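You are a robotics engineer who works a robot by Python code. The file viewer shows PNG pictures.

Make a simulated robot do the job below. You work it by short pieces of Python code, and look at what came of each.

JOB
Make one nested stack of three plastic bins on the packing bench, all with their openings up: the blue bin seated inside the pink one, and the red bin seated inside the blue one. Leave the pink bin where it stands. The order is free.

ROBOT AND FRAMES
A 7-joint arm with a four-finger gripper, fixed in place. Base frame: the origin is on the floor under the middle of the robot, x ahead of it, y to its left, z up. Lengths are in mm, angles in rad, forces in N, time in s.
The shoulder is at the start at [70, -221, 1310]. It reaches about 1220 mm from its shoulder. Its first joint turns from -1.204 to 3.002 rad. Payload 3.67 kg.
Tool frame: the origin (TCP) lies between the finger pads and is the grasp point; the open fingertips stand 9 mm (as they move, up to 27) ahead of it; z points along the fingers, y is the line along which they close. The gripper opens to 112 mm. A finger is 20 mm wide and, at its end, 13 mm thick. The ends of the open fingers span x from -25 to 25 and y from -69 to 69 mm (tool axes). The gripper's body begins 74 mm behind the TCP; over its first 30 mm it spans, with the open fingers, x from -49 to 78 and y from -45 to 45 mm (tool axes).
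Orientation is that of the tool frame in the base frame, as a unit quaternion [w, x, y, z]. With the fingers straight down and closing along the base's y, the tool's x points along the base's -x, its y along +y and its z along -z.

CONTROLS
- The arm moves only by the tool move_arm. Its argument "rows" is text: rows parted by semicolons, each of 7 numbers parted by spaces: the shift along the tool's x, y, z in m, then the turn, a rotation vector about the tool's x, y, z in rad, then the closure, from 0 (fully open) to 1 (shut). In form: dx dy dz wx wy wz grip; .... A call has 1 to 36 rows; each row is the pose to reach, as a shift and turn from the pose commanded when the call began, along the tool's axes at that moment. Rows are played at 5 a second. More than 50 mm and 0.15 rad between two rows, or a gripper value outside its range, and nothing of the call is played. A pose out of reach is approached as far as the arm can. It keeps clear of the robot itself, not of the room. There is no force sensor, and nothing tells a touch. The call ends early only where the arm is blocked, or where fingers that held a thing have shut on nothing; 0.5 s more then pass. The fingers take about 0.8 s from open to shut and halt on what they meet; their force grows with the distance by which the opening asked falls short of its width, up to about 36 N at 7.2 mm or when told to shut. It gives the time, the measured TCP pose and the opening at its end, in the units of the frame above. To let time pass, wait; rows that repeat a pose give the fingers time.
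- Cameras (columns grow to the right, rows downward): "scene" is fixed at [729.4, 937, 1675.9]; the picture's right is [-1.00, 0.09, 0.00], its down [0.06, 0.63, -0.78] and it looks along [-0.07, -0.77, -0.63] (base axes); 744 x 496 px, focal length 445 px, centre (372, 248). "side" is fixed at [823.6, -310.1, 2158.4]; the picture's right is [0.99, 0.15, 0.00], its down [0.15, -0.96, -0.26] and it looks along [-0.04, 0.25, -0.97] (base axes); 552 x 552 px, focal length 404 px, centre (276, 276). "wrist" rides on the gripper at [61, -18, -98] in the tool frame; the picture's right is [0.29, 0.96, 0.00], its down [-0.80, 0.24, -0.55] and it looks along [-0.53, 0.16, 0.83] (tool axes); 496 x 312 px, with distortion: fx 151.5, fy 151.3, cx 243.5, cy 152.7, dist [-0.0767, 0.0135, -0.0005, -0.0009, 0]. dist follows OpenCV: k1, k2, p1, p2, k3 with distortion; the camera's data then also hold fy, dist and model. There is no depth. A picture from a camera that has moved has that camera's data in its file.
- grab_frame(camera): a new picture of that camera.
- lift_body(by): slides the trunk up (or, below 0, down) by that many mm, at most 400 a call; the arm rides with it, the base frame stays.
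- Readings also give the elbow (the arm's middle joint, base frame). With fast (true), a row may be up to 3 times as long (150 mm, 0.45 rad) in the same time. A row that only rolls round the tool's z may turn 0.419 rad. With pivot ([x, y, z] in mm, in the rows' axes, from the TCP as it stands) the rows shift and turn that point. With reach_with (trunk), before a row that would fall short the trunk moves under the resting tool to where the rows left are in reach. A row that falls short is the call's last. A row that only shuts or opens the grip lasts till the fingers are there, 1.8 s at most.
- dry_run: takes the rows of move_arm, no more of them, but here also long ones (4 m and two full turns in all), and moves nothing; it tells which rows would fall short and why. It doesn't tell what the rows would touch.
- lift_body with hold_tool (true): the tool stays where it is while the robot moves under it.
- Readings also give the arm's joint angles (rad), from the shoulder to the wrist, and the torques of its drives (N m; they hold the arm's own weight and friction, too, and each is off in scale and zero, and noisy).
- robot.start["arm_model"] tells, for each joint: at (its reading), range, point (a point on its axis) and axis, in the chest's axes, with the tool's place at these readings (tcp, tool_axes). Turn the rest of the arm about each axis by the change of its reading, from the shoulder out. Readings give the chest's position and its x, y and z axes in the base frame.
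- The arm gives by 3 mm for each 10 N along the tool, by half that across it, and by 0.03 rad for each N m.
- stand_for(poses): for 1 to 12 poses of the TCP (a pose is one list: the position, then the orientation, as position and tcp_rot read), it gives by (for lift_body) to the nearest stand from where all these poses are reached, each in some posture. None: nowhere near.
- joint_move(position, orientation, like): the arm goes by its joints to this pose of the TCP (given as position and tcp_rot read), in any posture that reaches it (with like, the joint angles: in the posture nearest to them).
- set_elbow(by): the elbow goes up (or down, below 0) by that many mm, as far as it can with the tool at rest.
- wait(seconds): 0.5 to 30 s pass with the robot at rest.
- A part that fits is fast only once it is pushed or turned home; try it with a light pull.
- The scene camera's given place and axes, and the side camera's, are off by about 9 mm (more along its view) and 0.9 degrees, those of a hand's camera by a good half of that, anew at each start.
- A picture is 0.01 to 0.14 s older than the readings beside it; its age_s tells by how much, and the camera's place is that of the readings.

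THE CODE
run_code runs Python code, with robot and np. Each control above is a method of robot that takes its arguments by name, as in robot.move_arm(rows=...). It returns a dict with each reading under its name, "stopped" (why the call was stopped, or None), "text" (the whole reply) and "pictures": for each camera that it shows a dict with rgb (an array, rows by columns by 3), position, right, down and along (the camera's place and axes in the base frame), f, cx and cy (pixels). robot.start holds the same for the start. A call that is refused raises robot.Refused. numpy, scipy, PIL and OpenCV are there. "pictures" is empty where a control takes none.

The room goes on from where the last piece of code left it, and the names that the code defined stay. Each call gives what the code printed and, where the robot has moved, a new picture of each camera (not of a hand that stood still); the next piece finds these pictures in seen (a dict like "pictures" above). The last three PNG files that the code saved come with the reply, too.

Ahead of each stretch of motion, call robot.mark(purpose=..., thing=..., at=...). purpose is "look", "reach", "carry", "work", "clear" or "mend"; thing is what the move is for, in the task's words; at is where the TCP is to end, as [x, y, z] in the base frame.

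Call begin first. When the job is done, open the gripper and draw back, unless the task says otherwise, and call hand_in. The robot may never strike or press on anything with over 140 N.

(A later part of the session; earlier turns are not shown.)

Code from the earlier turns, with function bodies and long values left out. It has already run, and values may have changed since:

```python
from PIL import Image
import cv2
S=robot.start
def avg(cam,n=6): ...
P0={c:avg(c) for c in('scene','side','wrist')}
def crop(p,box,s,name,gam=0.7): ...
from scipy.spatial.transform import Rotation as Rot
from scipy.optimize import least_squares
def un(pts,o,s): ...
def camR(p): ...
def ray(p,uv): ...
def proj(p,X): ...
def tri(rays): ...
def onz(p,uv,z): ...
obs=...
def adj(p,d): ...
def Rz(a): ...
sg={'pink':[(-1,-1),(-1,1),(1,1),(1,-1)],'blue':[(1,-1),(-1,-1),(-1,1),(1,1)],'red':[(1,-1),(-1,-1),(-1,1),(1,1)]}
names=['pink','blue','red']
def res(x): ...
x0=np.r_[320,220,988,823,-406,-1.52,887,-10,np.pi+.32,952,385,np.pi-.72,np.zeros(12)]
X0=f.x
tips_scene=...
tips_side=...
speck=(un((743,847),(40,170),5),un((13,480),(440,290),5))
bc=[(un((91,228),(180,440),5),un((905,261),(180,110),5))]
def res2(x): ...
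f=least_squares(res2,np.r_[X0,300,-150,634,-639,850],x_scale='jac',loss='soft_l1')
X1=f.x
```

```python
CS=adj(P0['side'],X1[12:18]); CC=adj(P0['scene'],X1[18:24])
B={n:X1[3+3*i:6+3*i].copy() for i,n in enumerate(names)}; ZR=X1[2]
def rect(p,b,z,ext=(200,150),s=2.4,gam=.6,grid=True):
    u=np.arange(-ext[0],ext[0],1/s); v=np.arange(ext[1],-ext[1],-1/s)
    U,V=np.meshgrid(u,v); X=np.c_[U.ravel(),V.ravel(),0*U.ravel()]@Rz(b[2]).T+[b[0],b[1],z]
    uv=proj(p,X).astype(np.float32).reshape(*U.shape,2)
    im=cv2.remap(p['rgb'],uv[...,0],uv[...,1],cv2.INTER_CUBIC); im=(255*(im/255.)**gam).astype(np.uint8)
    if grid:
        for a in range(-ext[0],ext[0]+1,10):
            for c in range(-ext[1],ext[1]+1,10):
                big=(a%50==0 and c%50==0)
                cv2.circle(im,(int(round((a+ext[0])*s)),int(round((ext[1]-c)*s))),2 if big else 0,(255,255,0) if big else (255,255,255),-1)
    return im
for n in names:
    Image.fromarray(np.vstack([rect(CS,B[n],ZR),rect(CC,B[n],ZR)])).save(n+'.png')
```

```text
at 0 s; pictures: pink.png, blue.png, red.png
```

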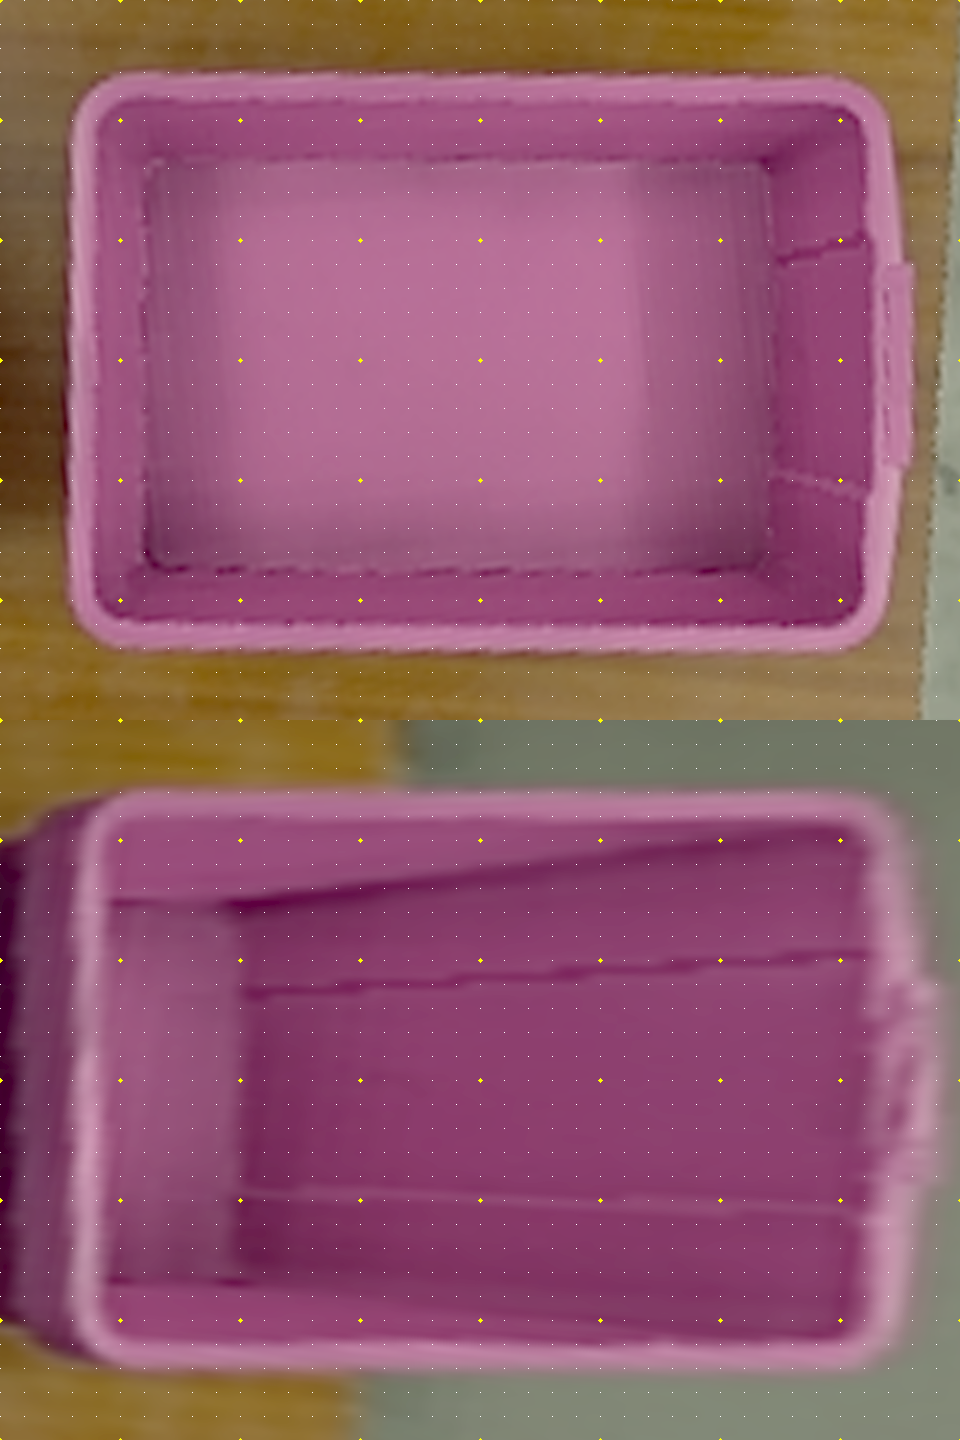

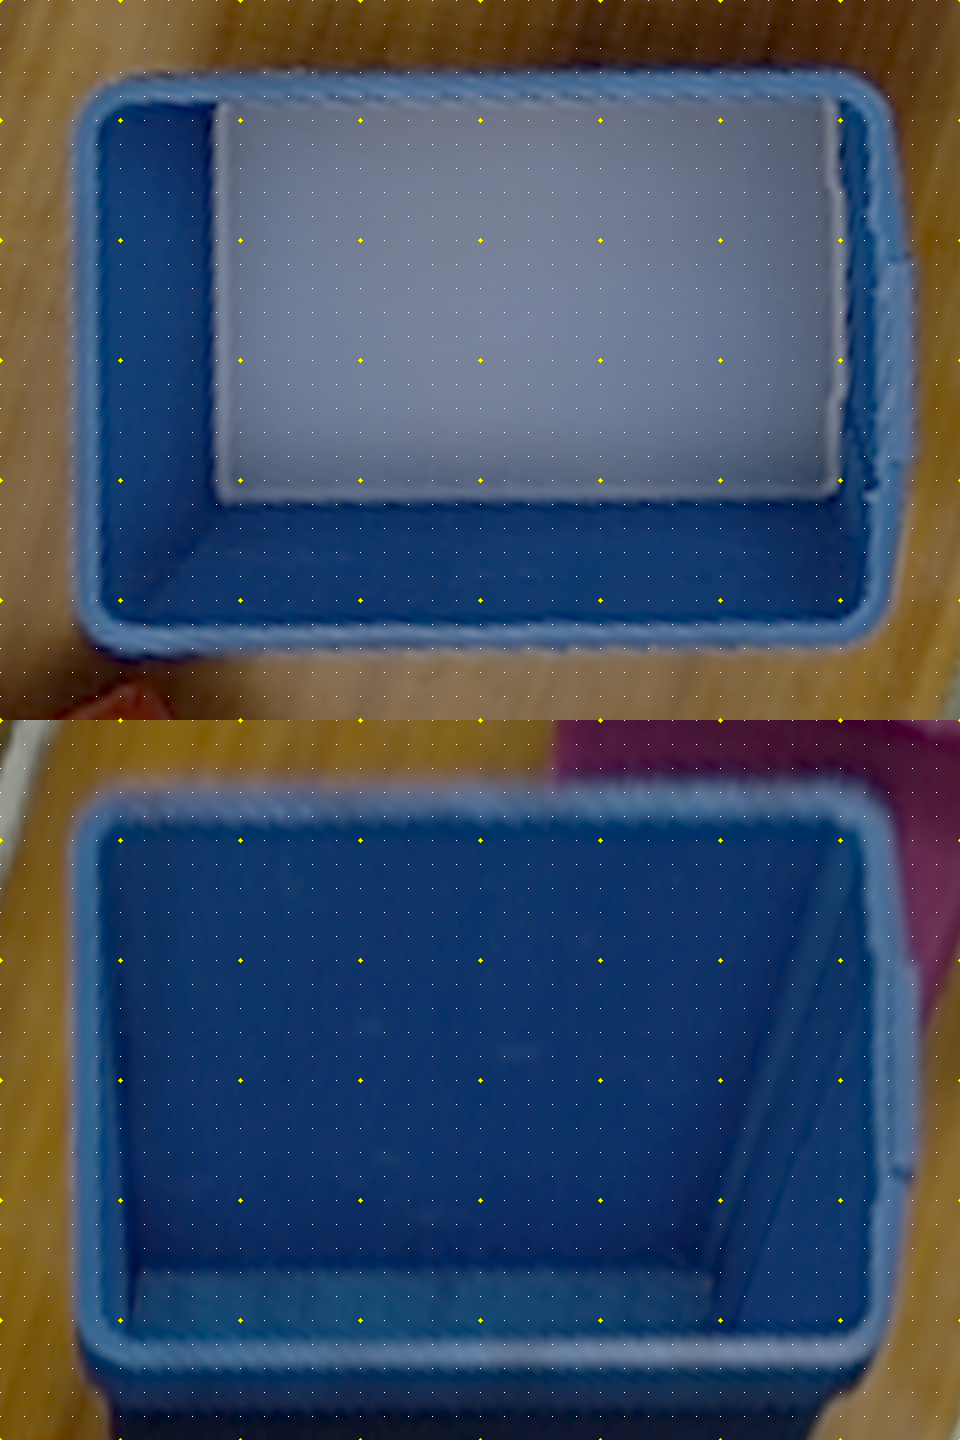

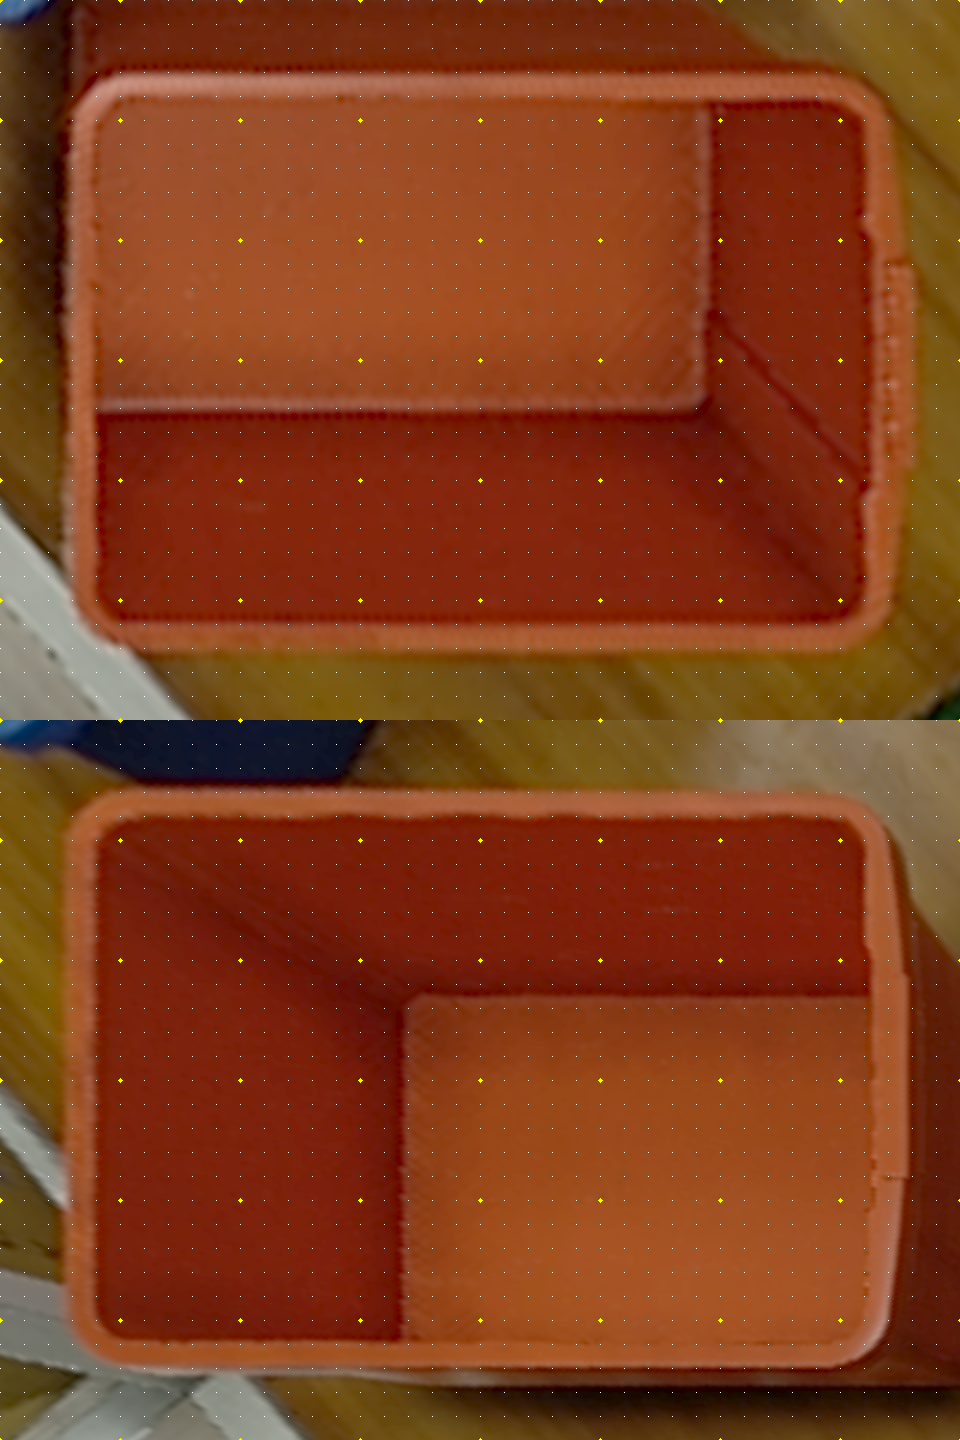

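```python
def rectv(p,b,v0,z0,s=4,ur=(-120,120),zr=(20,-170),gam=.5):
    u=np.arange(ur[0],ur[1],1/s); z=np.arange(zr[0],zr[1],-1/s); U,Z=np.meshgrid(u,z)
    X=np.c_[U.ravel(),0*U.ravel()+v0,Z.ravel()]@Rz(b[2]).T+[b[0],b[1],z0]
    uv=proj(p,X).astype(np.float32).reshape(*U.shape,2)
    im=cv2.remap(p['rgb'],uv[...,0],uv[...,1],cv2.INTER_CUBIC)
    return (255*(im/255.)**gam).astype(np.uint8),z,im.astype(float).mean(1)
im,z,pr=rectv(CC,B['blue'],-120,ZR); Image.fromarray(im).save('a.png')
for i in range(0,220,6): print(z[i],pr[i].round())
# shelf post foot
print('shelf',tri([ray(CS,un((1020,350),(180,440),5)),ray(CC,un((200,300),(180,110),5))]), onz(CS,(407,215),848), onz(CC,(140,369),848))
def Rtool(head,side,tilt):
    u=np.array([np.cos(head),np.sin(head),0]); v=np.array([-u[1],u[0],0])
    zt=-side*v*np.sin(tilt)+np.array([0,0,-np.cos(tilt)])
    return np.c_[u,np.cross(zt,u),zt]
def quat(R): q=Rot.from_matrix(R).as_quat(); return [float(q[3]),float(q[0]),float(q[1]),float(q[2])]
def Rq(q): return Rot.from_quat([q[1],q[2],q[3],q[0]]).as_matrix()
def gp(b,side,z): return np.r_[b[:2],z]+Rz(b[2])@[0,side*114.0,0]
for n,s in(('blue',-1),('pink',-1),('red',1),('pink',1)):
    print(n,s,gp(B[n],s,ZR),robot.stand_for(poses=[[float(a) for a in gp(B[n],s,z)]+quat(Rtool(B[n][2],s,.09)) for z in(ZR-5,ZR+200)])['text'])
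```

```text
20.0 [ 4. 27. 63.]
18.5 [ 4. 27. 63.]
17.0 [ 4. 27. 63.]
15.5 [ 3. 26. 62.]
14.0 [ 2. 25. 61.]
12.5 [ 2. 26. 61.]
11.0 [ 7. 31. 67.]
9.5 [20. 45. 80.]
8.0 [36. 62. 98.]
6.5 [ 48.  74. 110.]
5.0 [ 51.  76. 111.]
3.5 [ 45.  69. 104.]
2.0 [31. 54. 87.]
0.5 [14. 34. 66.]
-1.0 [ 3. 20. 50.]
-2.5 [ 0. 15. 43.]
-4.0 [ 1. 14. 41.]
-5.5 [ 3. 15. 40.]
-7.0 [ 4. 14. 39.]
-8.5 [ 4. 14. 37.]
-10.0 [ 5. 13. 34.]
-11.5 [ 5. 12. 31.]
-13.0 [ 3.  9. 26.]
-14.5 [ 1.  6. 20.]
-16.0 [ 0.  4. 16.]
-17.5 [ 1.  3. 14.]
-19.0 [ 2.  4. 13.]
-20.5 [ 2.  4. 13.]
-22.0 [ 2.  4. 13.]
-23.5 [ 2.  4. 13.]
-25.0 [ 2.  4. 13.]
-26.5 [ 2.  4. 13.]
-28.0 [ 2.  5. 14.]
-29.5 [ 3.  5. 14.]
-31.0 [ 3.  5. 14.]
-32.5 [ 3.  5. 15.]
-34.0 [ 3.  5. 15.]
shelf (array([1189.938, -612.067,  856.022]), [np.float64(0.2922821954393639), np.float64(0.2922821954397759)]) [1196.923  315.257  848.   ] [1208.954  291.828  848.   ]
blue -1 [862.33  93.67 992.6 ] by: 0.0
pink -1 [ 721.251 -410.748  992.6  ] by: 0.0
red 1 [888.51  296.627 992.6  ] by: None
pink 1 [ 948.914 -398.358  992.6  ] by: 0.0
at 0 s; pictures: scene, wrist, side, a.png
```

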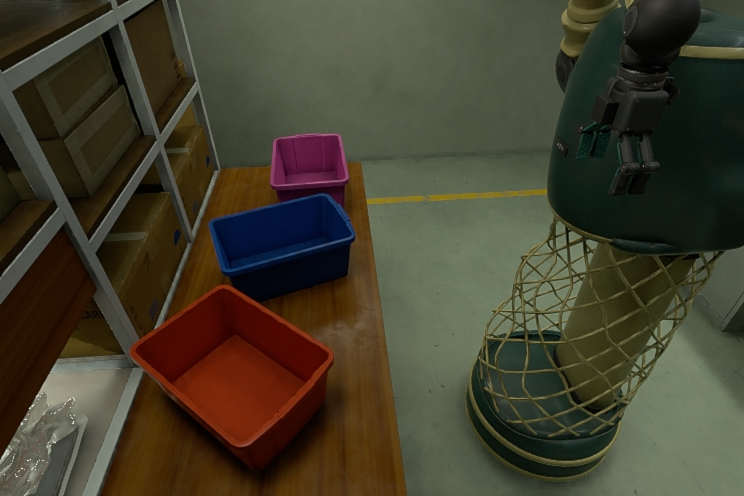

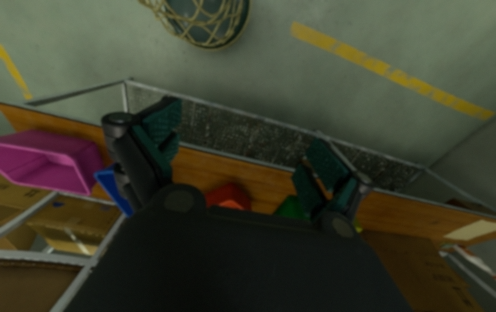

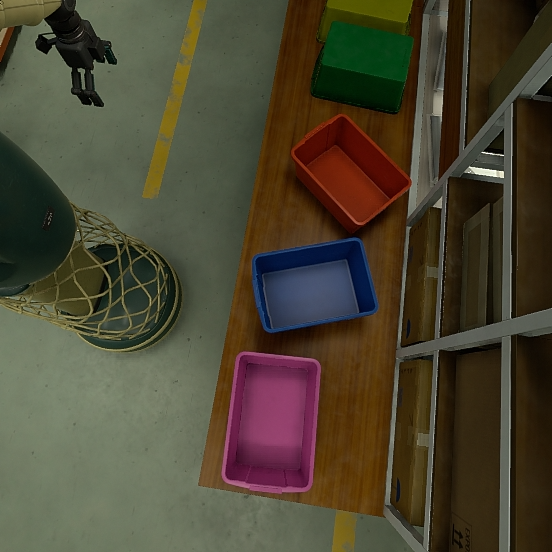

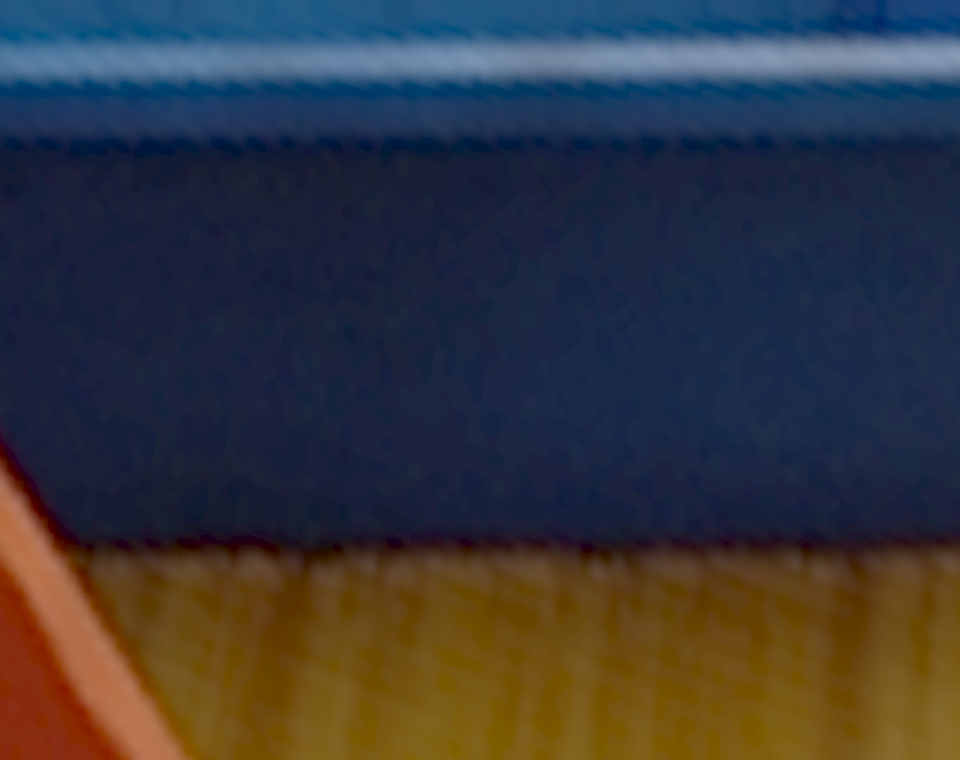

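```python
cmd={'p':np.array(S['position'],float),'R':Rq(S['tcp_rot']),'g':0.0}
def rows_of(poses,c=None):
    c=c or cmd; out=[]
    for p,R,g in poses:
        d=c['R'].T@(np.array(p)-c['p'])/1000; w=Rot.from_matrix(c['R'].T@R).as_rotvec()
        out.append(' '.join('%.5f'%a for a in np.r_[d,w,g]))
    return '; '.join(out)
sh=np.array([71.3,-220.8,1310.2])
for z in(ZR-5,ZR+60,ZR+120,ZR+200):
    p=gp(B['red'],1,z);R=Rtool(B['red'][2],1,.09)
    print(z,np.linalg.norm(p-221.5*R[:,2]-sh),robot.stand_for(poses=[[float(a) for a in p]+quat(R)])['text'])
    print(robot.dry_run(rows=rows_of([(p,R,0)]))['text'])
```

```text
987.6000616209403 953.6144282658306 by: -100.0
every row is in reach
1052.6000616209403 948.8656094276837 by: 0.0
every row is in reach
1112.6000616209403 948.4230995671401 by: 0.0
every row is in reach
1192.6000616209403 953.7226800856928 by: None
every row is in reach
at 0 s; pictures: scene, wrist, side
```

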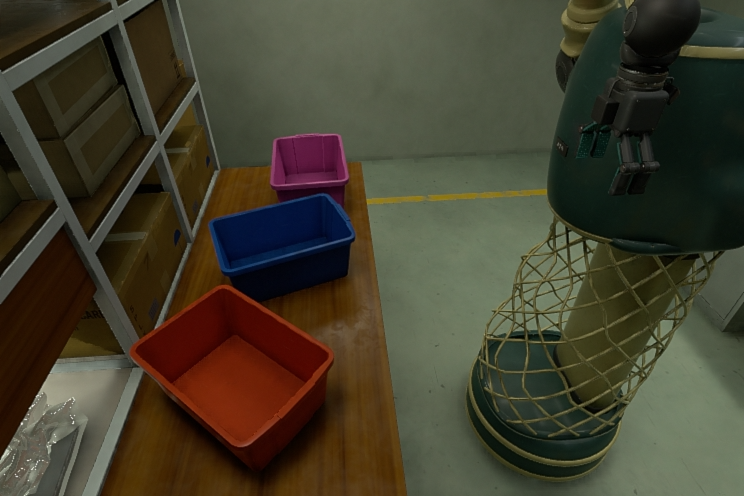

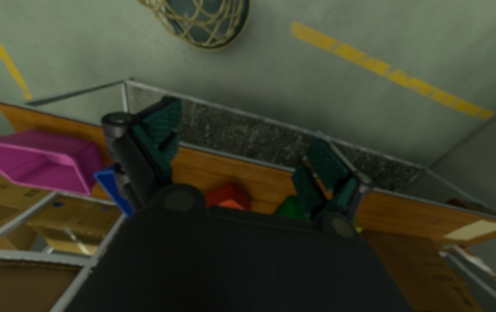

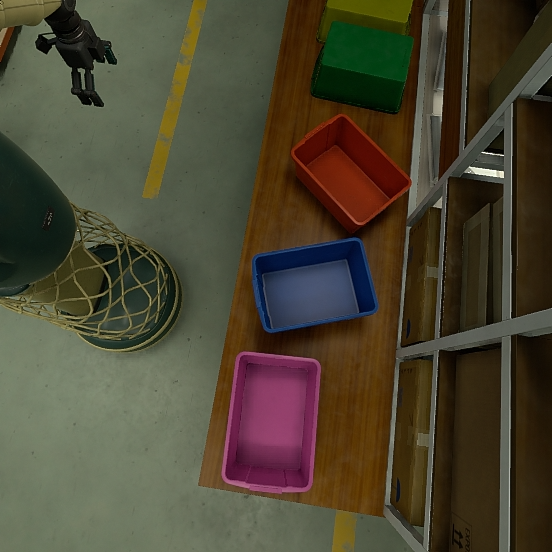

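```python
from math import comb
def bez(C,t):
    C=np.array(C,float); n=len(C)-1; return sum(comb(n,i)*t**i*(1-t)**(n-i)*C[i] for i in range(n+1))
def ss(t,a=0,b=1): t=np.clip((t-a)/(b-a),0,1); return t*t*(3-2*t)
def slerp(R0,R1,t): return R0@Rot.from_rotvec(t*Rot.from_matrix(R0.T@R1).as_rotvec()).as_matrix()
def timed(fn,v=44,w=.12,ramp=3):
    T=np.linspace(0,1,401); Q=[fn(t) for t in T]
    c=np.r_[0,np.cumsum([max(np.linalg.norm(Q[i+1][0]-Q[i][0])/v,Rot.from_matrix(Q[i][1].T@Q[i+1][1]).magnitude()/w,1e-7) for i in range(400)])]
    n=1
    while True:
        sp=np.array([min(1,(i+1)/(ramp+1),(n-i)/(ramp+1)) for i in range(n)])
        if sp.sum()>=c[-1]: break
        n+=1
    s=np.cumsum(sp)/sp.sum()*c[-1]
    return [fn(t) for t in np.interp(s,c,T)]
LOG=[]
def play(poses,check=True):
    assert len(poses)<=36,len(poses)
    rows=rows_of(poses)
    if check:
        t=robot.dry_run(rows=rows)['text']
        assert 'every row is in reach' in t,t
    r=robot.move_arm(rows=rows); cmd.update(p=np.array(poses[-1][0]),R=poses[-1][1],g=poses[-1][2]); LOG.append(r)
    print(len(poses),'rows;',r['text']); print('err',np.array(r['position'])-cmd['p'],Rot.from_matrix(Rq(r['tcp_rot'])@cmd['R'].T).as_rotvec())
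    return r
R1=Rtool(B['blue'][2]+.005,-1,.09); g1=gp(B['blue'],-1,ZR-3); p1=g1-R1[:,2]*55
p0,R0=cmd['p'].copy(),cmd['R'].copy()
robot.mark(purpose='reach',thing='blue bin',at=[float(a) for a in g1])
r=play(timed(lambda t:(bez([p0,p1-R1[:,2]*130,p1],t),slerp(R0,R1,ss(t,0,.8)),.4*ss(t,0,.7))))
```

```text
19 rows; clock: 4.3
position: [862.0, 98.8, 1044.1]
tcp_rot: [0.006, -0.164, 0.985, -0.045]
opening: 66.0
joint angles: [1.974, -0.017, 0.75, 1.239, -0.899, -1.084, 0.574]
joint torques: [49.93, 6.06, 12.54, -8.76, -0.44, 0.5, 0.15]
elbow: [558.3, -186.3, 1487.6]
joints allow a turn about the tool's z of: [2.793, -3.665]
trunk travel left (down, up): [-758.0, 82.0]
chest position: [1.6, 0.3, 1310.3]
chest axes: [[1.0, 0.0, -0.0002], [0.0, 1.0, 0.0003], [0.0002, -0.0003, 1.0]]
err [ 1.277  0.456 -0.277] [-0.002  0.003 -0.001]
at 4 s; pictures: scene, wrist, side
```

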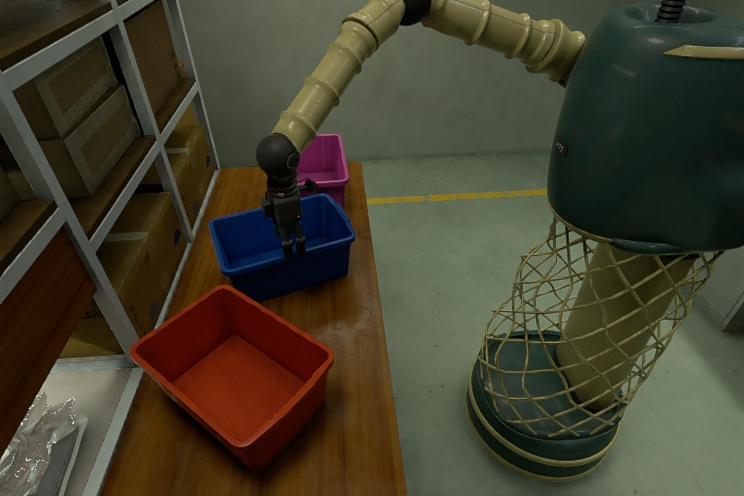

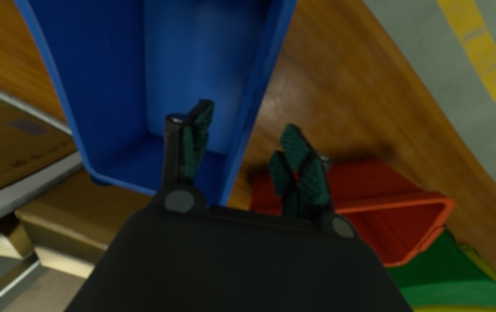

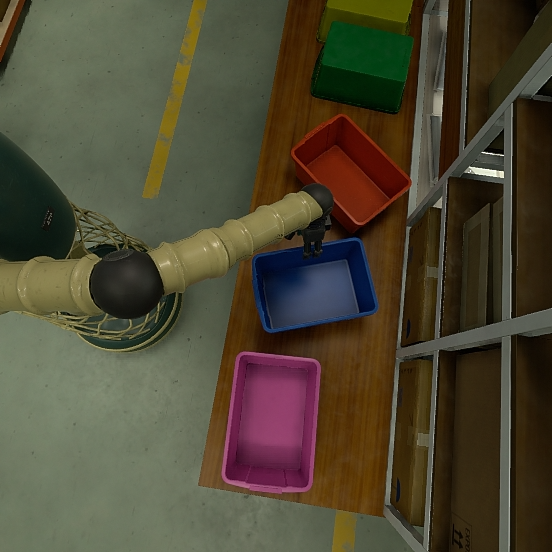

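```python
P1={c:avg(c,4) for c in('scene','side','wrist')}; r1=r
def rr(a,b,rad,z,n=6):
    pts=[]
    for k,(sx,sy) in enumerate([(1,1),(-1,1),(-1,-1),(1,-1)]):
        for t in np.linspace(0,np.pi/2,n): pts.append([sx*(a-rad)+rad*np.cos(t+k*np.pi/2),sy*(b-rad)+rad*np.sin(t+k*np.pi/2),z])
    pts.append(pts[0]); pts=np.array(pts); out=[]
    for i in range(len(pts)-1):
        m=max(1,int(np.linalg.norm(pts[i+1]-pts[i])/8))
        out+=list(np.linspace(pts[i],pts[i+1],m,endpoint=False))
    return np.array(out)
MOD=[rr(160,109,12,0),rr(170.5,120,22,0),rr(146,96,8,-141)]
def binpts(b,z=None,R=None): return [m@(Rz(b[2]) if R is None else R).T+[b[0],b[1],ZR if z is None else z] for m in MOD]
def over(p,box,s,sets,name,gam=.55):
    x0,y0,x1,y1=box
    im=cv2.resize(p['rgb'][y0:y1,x0:x1],None,fx=s,fy=s,interpolation=cv2.INTER_CUBIC); im=(255*(im/255.)**gam).astype(np.uint8)
    for X in sets:
        c=(X-p['position'])@camR(p).T; ok=(c[:,2]>10)&(np.linalg.norm(c[:,:2],axis=1)<2.1*c[:,2])
        if ok.any():
            for u in (proj(p,X[ok])-[x0,y0]+.5)*s-.5: cv2.circle(im,(int(round(u[0])),int(round(u[1]))),1,(255,255,0),-1)
    Image.fromarray(im).save(name)
def tips(r,zt):
    h=r['opening']/2; T=np.array([[x,s*y,zt] for x in(-25,-5,5,25) for s in(-1,1) for y in(h,h+13)])
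    return T@Rq(r['tcp_rot']).T+r['position']
def cs(P): return adj(P['side'],X1[12:18])
def cc(P): return adj(P['scene'],X1[18:24])
over(cs(P1),(285,205,345,275),14,binpts(B['blue'])[:2]+[tips(r,22)],'a.png',.45)
over(cc(P1),(260,205,325,275),14,binpts(B['blue'])[:2]+[tips(r,22)],'b.png',.45)
over(P1['wrist'],(0,0,496,312),3,binpts(B['blue'])+binpts(B['red'])[:2]+[tips(r,22)],'c.png')
```

```text
at 4 s; pictures: a.png, b.png, c.png
```

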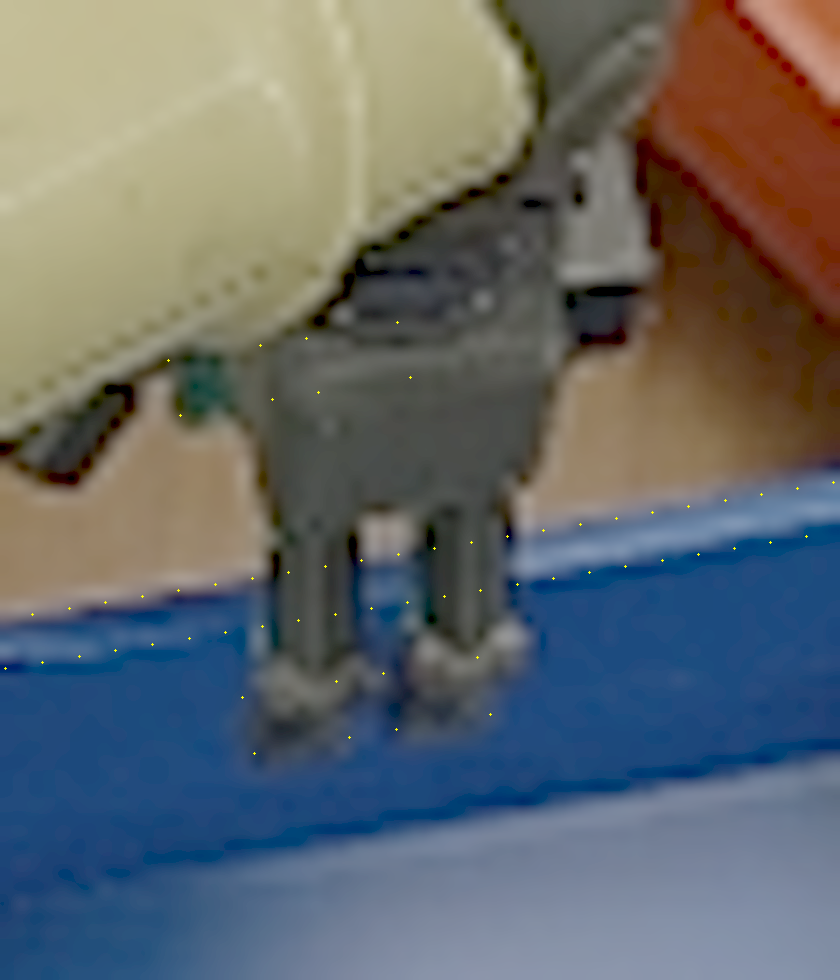

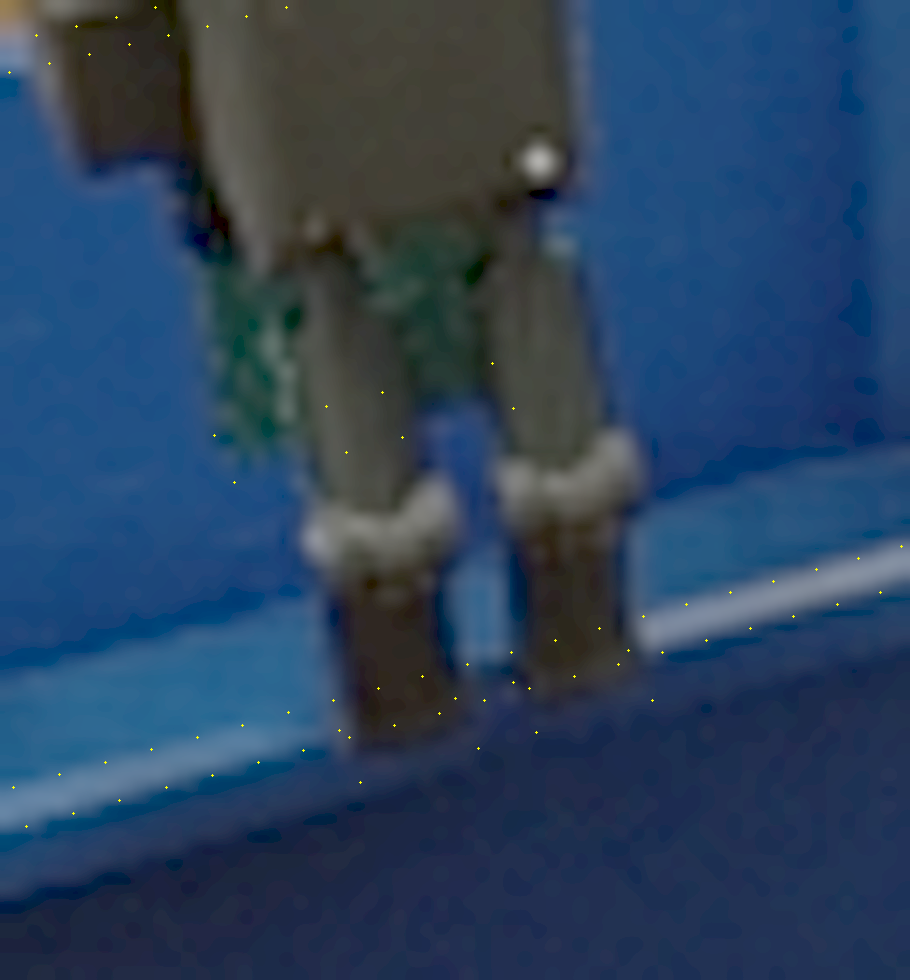

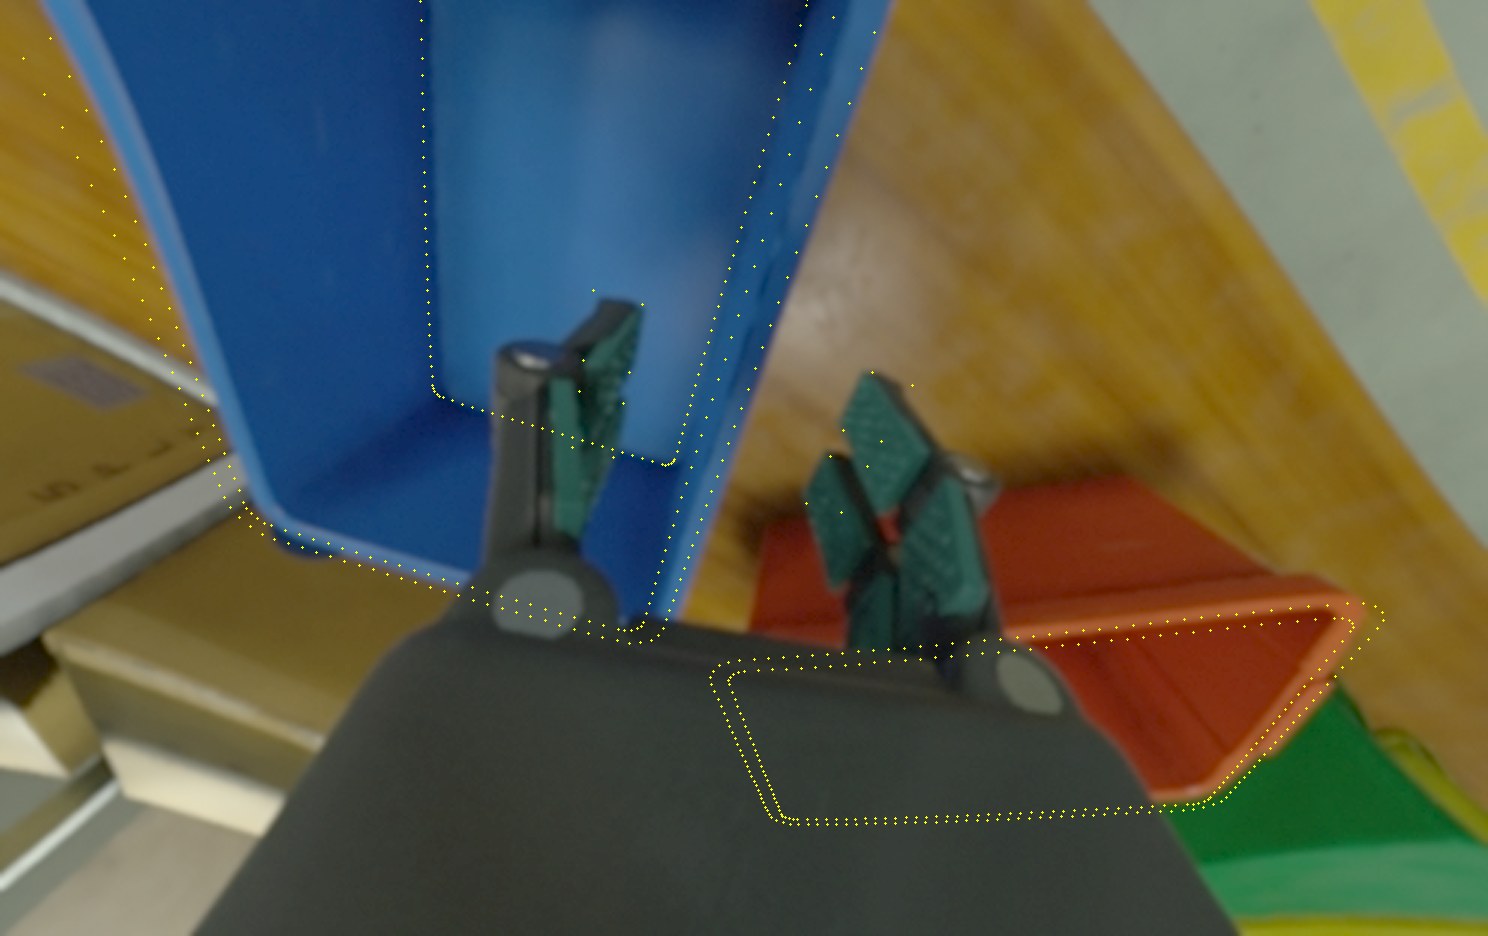

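```python
from scipy.ndimage import map_coordinates, gaussian_filter1d
def adjw(p,d):   # correction in the camera's own axes
    R=camR(p); return adj(p,np.r_[d[:3]@R,d[3:]@R])
# parameters
keys=dict(L=0,W=1,z=2); 
# x: 0..28 as before, 29..34 wrist, 35 ai,36 bi,37 ao,38 bo, 39 ztip(66)
wc=[(P1,'blue',(-1,1),(275,520)),(P1,'red',(1,1),(1348,605)),(P1,'red',(1,-1),(1205,795)),(P0,'pink',(-1,-1),(212,470)),(P0,'pink',(-1,1),(268,578)),(P0,'blue',(1,1),(290,523))]
def T2B(r,t): return np.array(t,float)@Rq(r['tcp_rot']).T+r['position']
def bp(x,n,uvz):
    c=x[3+3*names.index(n):6+3*names.index(n)]; return np.array(uvz,float)@Rz(c[2]).T+[c[0],c[1],x[2]]
def cam(x,P,c): return adj(P[c],x[12:18]) if c=='side' else adj(P[c],x[18:24]) if c=='scene' else adjw(P[c],x[29:35])
TIP=[(P1,r1,'wrist',(25,-33,None),un((643,305),(0,0),3),1),(P1,r1,'wrist',(25,33,None),un((869,372),(0,0),3),1),(P1,r1,'wrist',(-25,33,None),un((806,490),(0,0),3),1.5),
     (P0,S,'wrist',(25,-56.1,9),un((545,297),(0,0),3),1),(P0,S,'wrist',(25,56.1,9),un((950,415),(0,0),3),1),(P0,S,'wrist',(-25,56.1,9),un((876,535),(0,0),3),1.5),
     (P1,r1,'scene',(-15,46,None),un((408,742),(260,205),14),.8),(P1,r1,'scene',(15,46,None),un((585,695),(260,205),14),.8),(P1,r1,'scene',(-25,-33,None),un((225,465),(260,205),14),.8),(P1,r1,'scene',(15,-33,None),un((450,402),(260,205),14),.8),
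     (P1,r1,'side',(15,-46,None),un((303,762),(285,205),14),.8),(P1,r1,'side',(-15,-46,None),un((445,735),(285,205),14),.8),(P1,r1,'side',(25,33,None),un((182,425),(285,205),14),.8)]
EDG=[]
def edge_line(x,e):
    k,io=e  # k: '+v','-v','-u'
    a,b=(x[35],x[36]) if io=='i' else (x[37],x[38])
    return {'+v':[(-135,b,0),(135,b,0)],'-v':[(-135,-b,0),(135,-b,0)],'-u':[(-a,-85,0),(-a,85,0)],'+u1':[(a,62,0),(a,92,0)],'+u2':[(a,-62,0),(a,-92,0)]}[k]
def res3(x):
    r=list(res2(x[:29])); 
    for i in range(48): r[i]*=.5
    r+=list(x[29:32]/3.5)+list(x[32:35]/.006)+list((x[35:40]-[160,109,170.5,120,22])/[5,5,5,5,1.5])
    for P,n,s,u in wc: r+=list((proj(cam(x,P,'wrist'),bp(x,n,[s[0]*x[0]/2,s[1]*x[1]/2,0]))[0]-un(u,(0,0),3))/1.5)
    for P,rd,c,t,u,sd in TIP:
        t=[t[0],t[1],x[39] if t[2] is None else t[2]]; r+=list((proj(cam(x,P,c),T2B(rd,t))[0]-u)/sd)
    for P,c,n,e,dirs in EDG:
        p=cam(x,P,c); A,Bb=bp(x,n,edge_line(x,e))-p['position']; nn=np.cross(A,Bb); nn/=np.linalg.norm(nn)
        r+=list((dirs@camR(p))@nn*p['f']/(.5 if c=='wrist' else .35)*np.sqrt(2/len(dirs)))
    return np.array(r)
f=least_squares(res3,np.r_[X1,np.zeros(6),160,109,170.5,120,22],x_scale='jac',loss='soft_l1'); print(f.x,f.cost); X2=f.x
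def find_edge(p,A,Bb,n=24,w=2.0,thr=6):
    im=p['f32']; im=255*(im/255.)**.6; out=[]
    for t in np.linspace(0,1,n):
        X=A+(Bb-A)*t; c=(X-p['position'])@camR(p).T
        if c[2]<10 or np.linalg.norm(c[:2])>2*c[2]: continue
        u=proj(p,X)[0]; d=proj(p,X+(Bb-A)*.002)[0]-u; d/=np.linalg.norm(d); nn=np.array([-d[1],d[0]])
        if not(4<u[0]<im.shape[1]-5 and 4<u[1]<im.shape[0]-5): continue
        s=np.arange(-w-1,w+1.01,.1); pr=0
        for o in(-1.5,-.5,.5,1.5):
            q=u+o*d+s[:,None]*nn; pr=pr+np.stack([map_coordinates(im[...,k],[q[:,1],q[:,0]],order=1) for k in range(3)],1)/4
        g=gaussian_filter1d(pr,5,axis=0,order=1,mode='nearest')*10; g=np.linalg.norm(g,axis=1)[10:-10]; i=g.argmax()
        if 0<i<len(g)-1 and g[i]>thr: out.append((u+s[10+i]*nn,s[10+i],t))
    return out
def collect(x,items):
    E=[]
    for P,c,n,e in items:
        p=cam(x,P,c); A,Bb=bp(x,n,edge_line(x,e)); o=find_edge(p,A,Bb,w=3 if c=='wrist' else 1.6)
        if len(o)>=5:
            s=np.array([a[1] for a in o]); t=np.array([a[2] for a in o]); ok=abs(s-np.median(s))<1
            if ok.sum()<4: continue
            E.append((P,c,n,e,np.array([ray(p,a[0])[1]@camR(p).T for a,k in zip(o,ok) if k]))); print(c,n,e,ok.sum(),s[ok].mean().round(2),s[ok].std().round(2))
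    return E
items=[(P0,'side',n,(k,io)) for n in names for k in('+v','-v','-u') for io in'io']+[(P0,'side',n,(k,'i')) for n in names for k in('+u1','+u2')]
items+=[(P0,'scene',n,(k,io)) for n,k in(('red','+v'),('red','-u'),('blue','+v'),('blue','-u'),('pink','+v'),('pink','-v')) for io in'io']+[(P0,'scene','red',('-v','i')),(P0,'scene','blue',('-v','i')),(P0,'scene','pink',('-u','i'))]
items+=[(P1,'wrist','blue',e) for e in(('+v','i'),('+v','o'),('-v','o'),('-v','i'),('-u','o'),('-u','i'))]
EDG=collect(X2,items)
f=least_squares(res3,X2,x_scale='jac',loss='soft_l1'); print(f.x,f.cost); X2=f.x; print(np.sqrt(np.diag(np.linalg.inv(f.jac.T@f.jac)))); print(f.fun[60:130])
def setmodel(x):
    global ZR,B,MOD
    ZR=x[2]; B={n:x[3+3*i:6+3*i].copy() for i,n in enumerate(names)}
    MOD=[rr(x[35],x[36],12,0),rr(x[37],x[38],22,0),rr(x[35]-13,x[36]-13,8,-141)]
setmodel(X2)
over(cam(X2,P1,'wrist'),(0,0,496,312),3,binpts(B['blue'])+binpts(B['red'])[:2]+[tips(r,X2[39])],'c.png')
over(cam(X2,P0,'wrist'),(0,0,496,312),3,binpts(B['blue'])+binpts(B['red'])[:2]+binpts(B['pink'])+[tips(S,9)],'b.png')
```

```text
[ 317.94   218.535  989.292  835.774 -400.999   -1.512  898.362  -10.785    3.472  961.985  385.088    2.424   -0.426   -1.956  -17.054    0.004
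   -0.006    0.004    1.426    8.915    3.5     -0.002   -0.007    0.009  345.908 -155.461  650.818 -627.971  844.875    0.745   -0.116   -5.794
   -0.002   -0.007    0.001  160.     109.     170.5    120.      22.994] 17.77999830779602
side pink ('+v', 'i') 24 0.22 0.23
side pink ('+v', 'o') 24 0.37 0.24
side pink ('-v', 'i') 24 0.53 0.2
side pink ('-v', 'o') 24 0.19 0.15
side pink ('-u', 'i') 24 -0.3 0.25
side pink ('-u', 'o') 24 -0.0 0.19
side blue ('+v', 'i') 20 0.13 0.42
side blue ('+v', 'o') 24 0.01 0.18
side blue ('-v', 'i') 24 0.45 0.16
side blue ('-v', 'o') 24 0.21 0.22
side blue ('-u', 'i') 24 0.33 0.09
side blue ('-u', 'o') 24 0.45 0.26
side red ('+v', 'i') 24 -0.2 0.32
side red ('+v', 'o') 24 0.35 0.13
side red ('-v', 'i') 24 0.29 0.2
side red ('-v', 'o') 24 0.31 0.11
side red ('-u', 'i') 24 -0.25 0.26
side red ('-u', 'o') 24 -0.42 0.31
side pink ('+u1', 'i') 24 0.57 0.1
side pink ('+u2', 'i') 24 -0.11 0.17
side blue ('+u1', 'i') 24 0.81 0.11
side blue ('+u2', 'i') 24 -0.77 0.18
side red ('+u1', 'i') 24 0.49 0.07
side red ('+u2', 'i') 24 -0.23 0.12
scene red ('+v', 'i') 24 -0.8 0.26
scene red ('+v', 'o') 24 -0.67 0.19
scene red ('-u', 'i') 24 0.14 0.08
scene red ('-u', 'o') 24 -0.47 0.22
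scene blue ('+v', 'i') 24 0.0 0.24
scene blue ('+v', 'o') 19 -0.91 0.11
scene blue ('-u', 'i') 24 0.76 0.14
scene blue ('-u', 'o') 21 -0.23 0.21
scene pink ('+v', 'i') 24 0.05 0.23
scene pink ('+v', 'o') 24 -0.07 0.22
scene pink ('-v', 'i') 24 0.16 0.18
scene pink ('-v', 'o') 24 0.11 0.1
scene red ('-v', 'i') 17 -0.34 0.32
scene blue ('-v', 'i') 24 -0.3 0.25
scene pink ('-u', 'i') 18 -1.41 0.08
wrist blue ('+v', 'i') 16 -0.11 0.21
wrist blue ('+v', 'o') 11 -2.37 0.47
wrist blue ('-v', 'o') 12 -1.03 0.27
wrist blue ('-v', 'i') 18 0.58 0.59
wrist blue ('-u', 'o') 12 -1.66 0.19
wrist blue ('-u', 'i') 13 0.63 0.16
[ 317.782  218.418  990.337  835.558 -401.528   -1.516  896.92   -11.684    3.477  961.469  384.774    2.421    0.577   -0.178  -15.987    0.002
   -0.006    0.005    2.574   10.538    2.178   -0.005   -0.007    0.008  345.565 -158.319  651.335 -628.735  846.953    0.738   -0.008   -6.191
   -0.002   -0.007    0.003  160.535  109.486  171.812  120.101   22.602] 61.52735828210944
[1.838 1.671 1.135 1.424 1.215 0.004 0.856 0.658 0.003 0.963 0.953 0.003 3.213 2.406 2.024 0.002 0.002 0.002 2.784 1.656 1.528 0.002 0.002 0.002
 2.793 2.737 2.226 2.364 3.152 0.633 0.906 0.941 0.004 0.003 0.003 0.377 0.285 0.518 0.334 1.155]
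[ 0.228  0.097  0.303 -0.093 -0.481 -0.81   0.294 -0.452 -0.813  0.32   0.402  0.015 -0.068 -0.058 -0.065 -0.025 -0.242 -0.04  -0.336  0.058  0.211
 -0.002 -1.769 -0.346 -1.165  0.431  0.107  0.097  0.262  0.02   0.402  0.376 -0.949  1.154  0.14  -0.397 -0.254 -0.909  0.472 -0.397  1.271 -1.04
  0.055  1.414  1.734 -1.002  0.616 -0.31   2.12  -0.225 -1.112  0.223 -1.805 -0.77   0.046  0.398  0.375  0.238  0.299  0.343 -0.181  0.306  0.305
  0.032 -0.438  0.037 -0.127  0.086 -0.029 -0.154]
at 4 s; pictures: c.png, b.png
```

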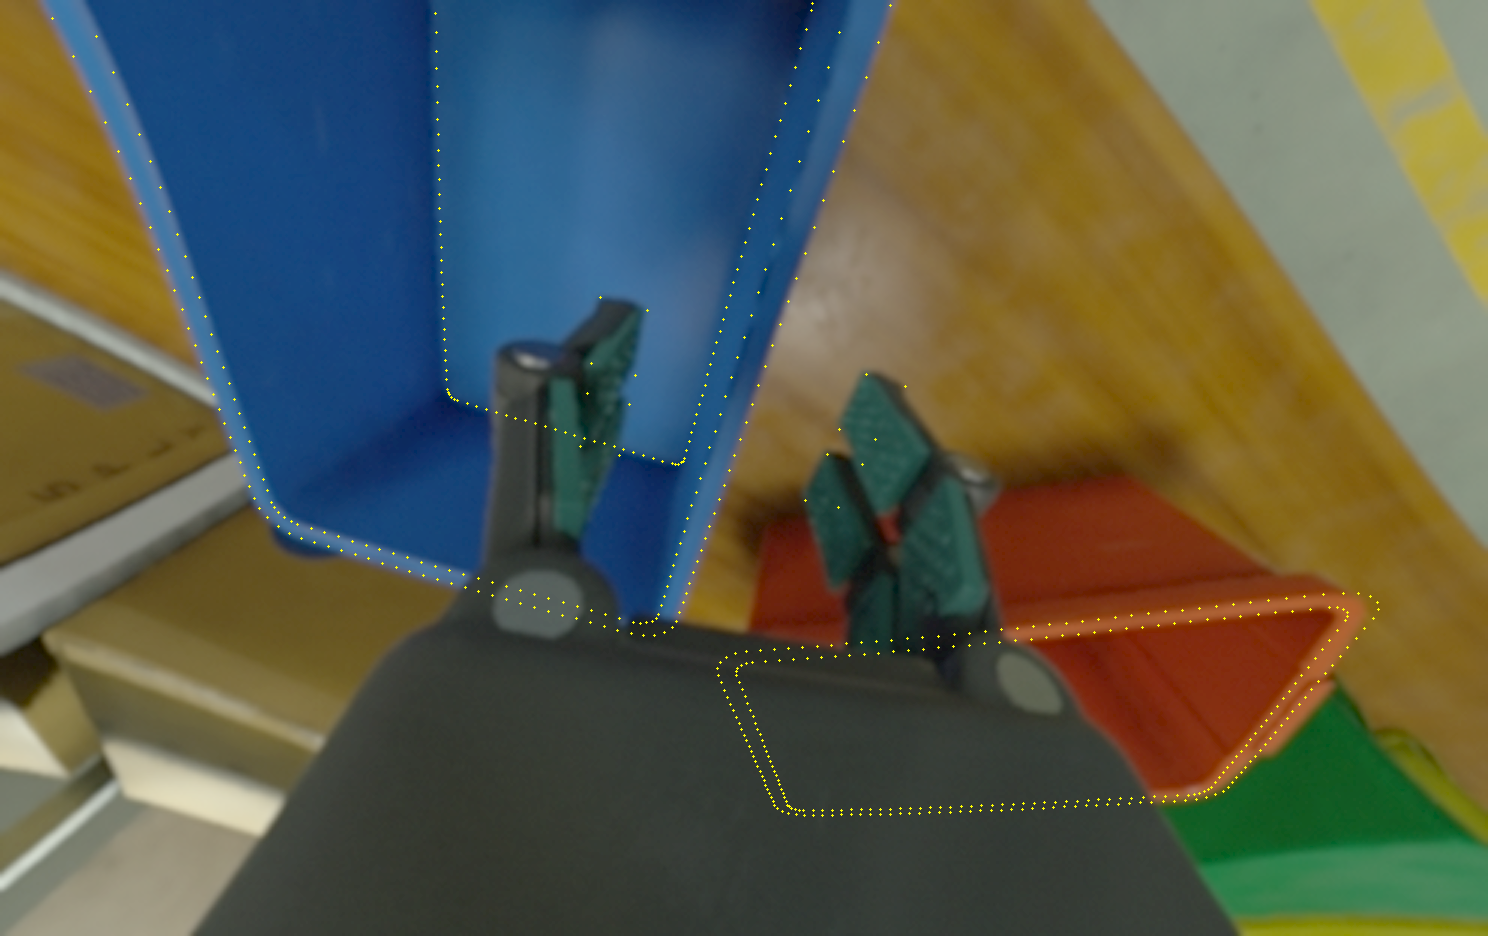

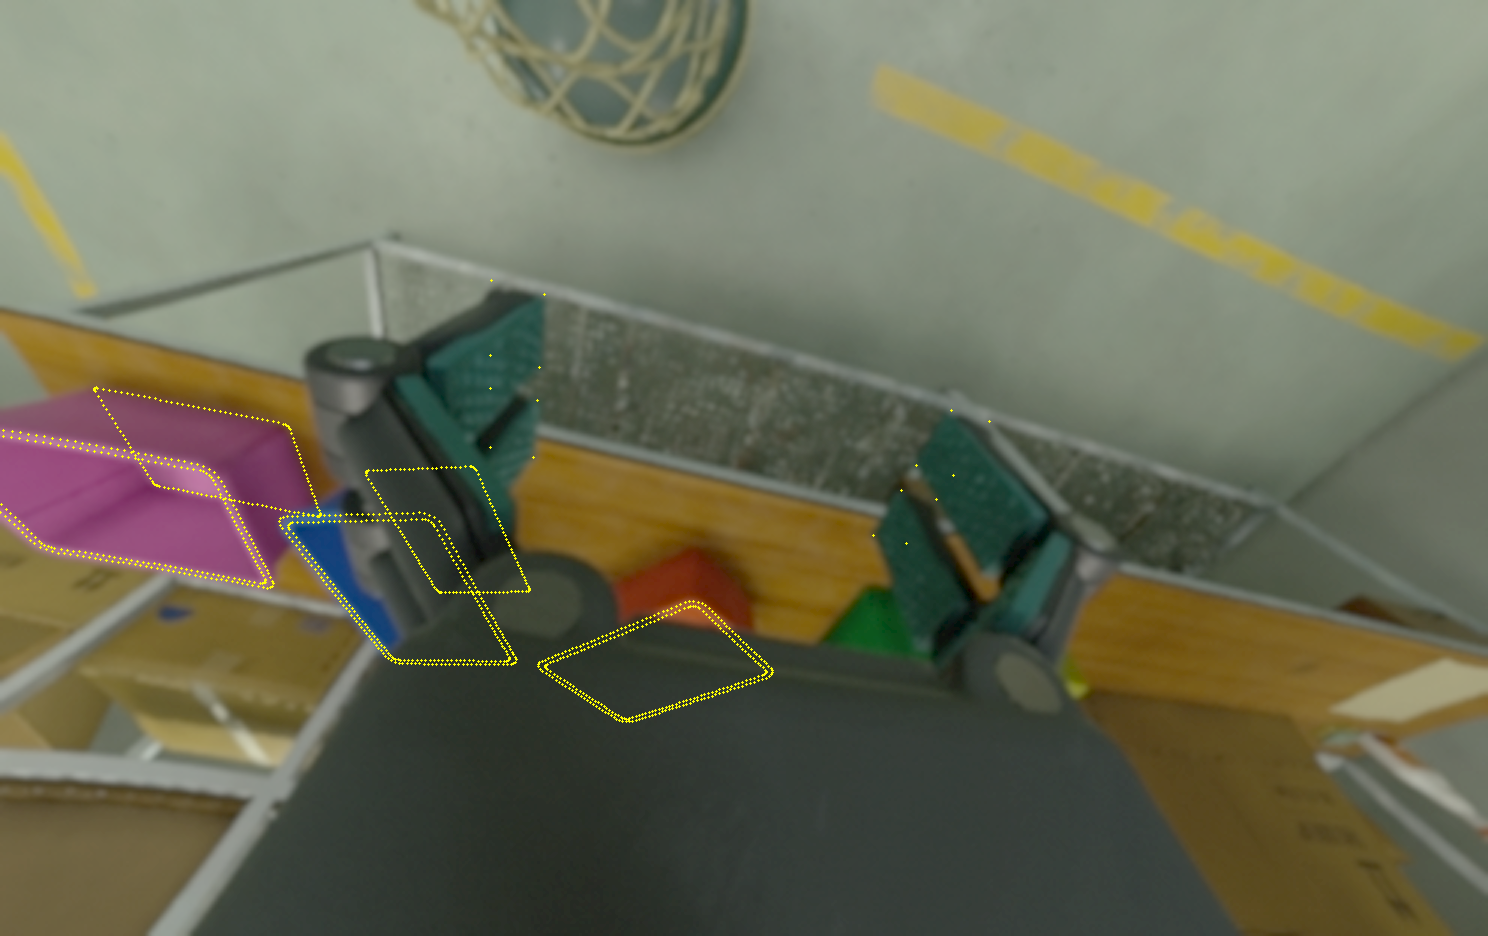

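```python
def gp(b,side,z): return np.r_[b[:2],z]+Rz(b[2])@[0,side*115.0,0]
R1=Rtool(B['blue'][2]-.002,-1,.09); g1=gp(B['blue'],-1,991.0)-[1,.4,0]
p0,R0=cmd['p'].copy(),cmd['R'].copy()
robot.mark(purpose='reach',thing='blue bin',at=[float(a) for a in g1])
ps=timed(lambda t:(p0+(g1-p0)*t,slerp(R0,R1,t),.4+.25*t),v=22,ramp=1)
r=play(ps+[(g1,R1,.8),(g1,R1,1.0)])
P2={c:avg(c,4) for c in('scene','side','wrist')}; r2=r
over(cam(X2,P2,'wrist'),(0,0,496,312),3,binpts(B['blue'])+[tips(r,27)],'c.png')
over(cam(X2,P2,'scene'),(195,180,370,310),6,binpts(B['blue'])[:2],'b.png')
```

```text
6 rows; clock: 6.4
position: [858.2, 95.6, 991.4]
tcp_rot: [0.008, -0.165, 0.985, -0.05]
opening: 12.5
joint angles: [1.92, -0.033, 0.719, 1.241, -0.935, -1.025, 0.599]
joint torques: [48.86, 7.39, 11.92, -8.37, -0.23, 0.59, 0.1]
elbow: [568.2, -182.9, 1463.1]
joints allow a turn about the tool's z of: [2.793, -3.665]
trunk travel left (down, up): [-758.0, 82.0]
chest position: [-0.1, 0.9, 1310.6]
chest axes: [[1.0, 0.0, -0.0003], [0.0, 1.0, 0.0001], [0.0003, -0.0001, 1.0]]
err [ 0.175 -0.893  0.4  ] [-0.011 -0.003 -0.002]
at 6 s; pictures: scene, wrist, side, c.png, b.png
```

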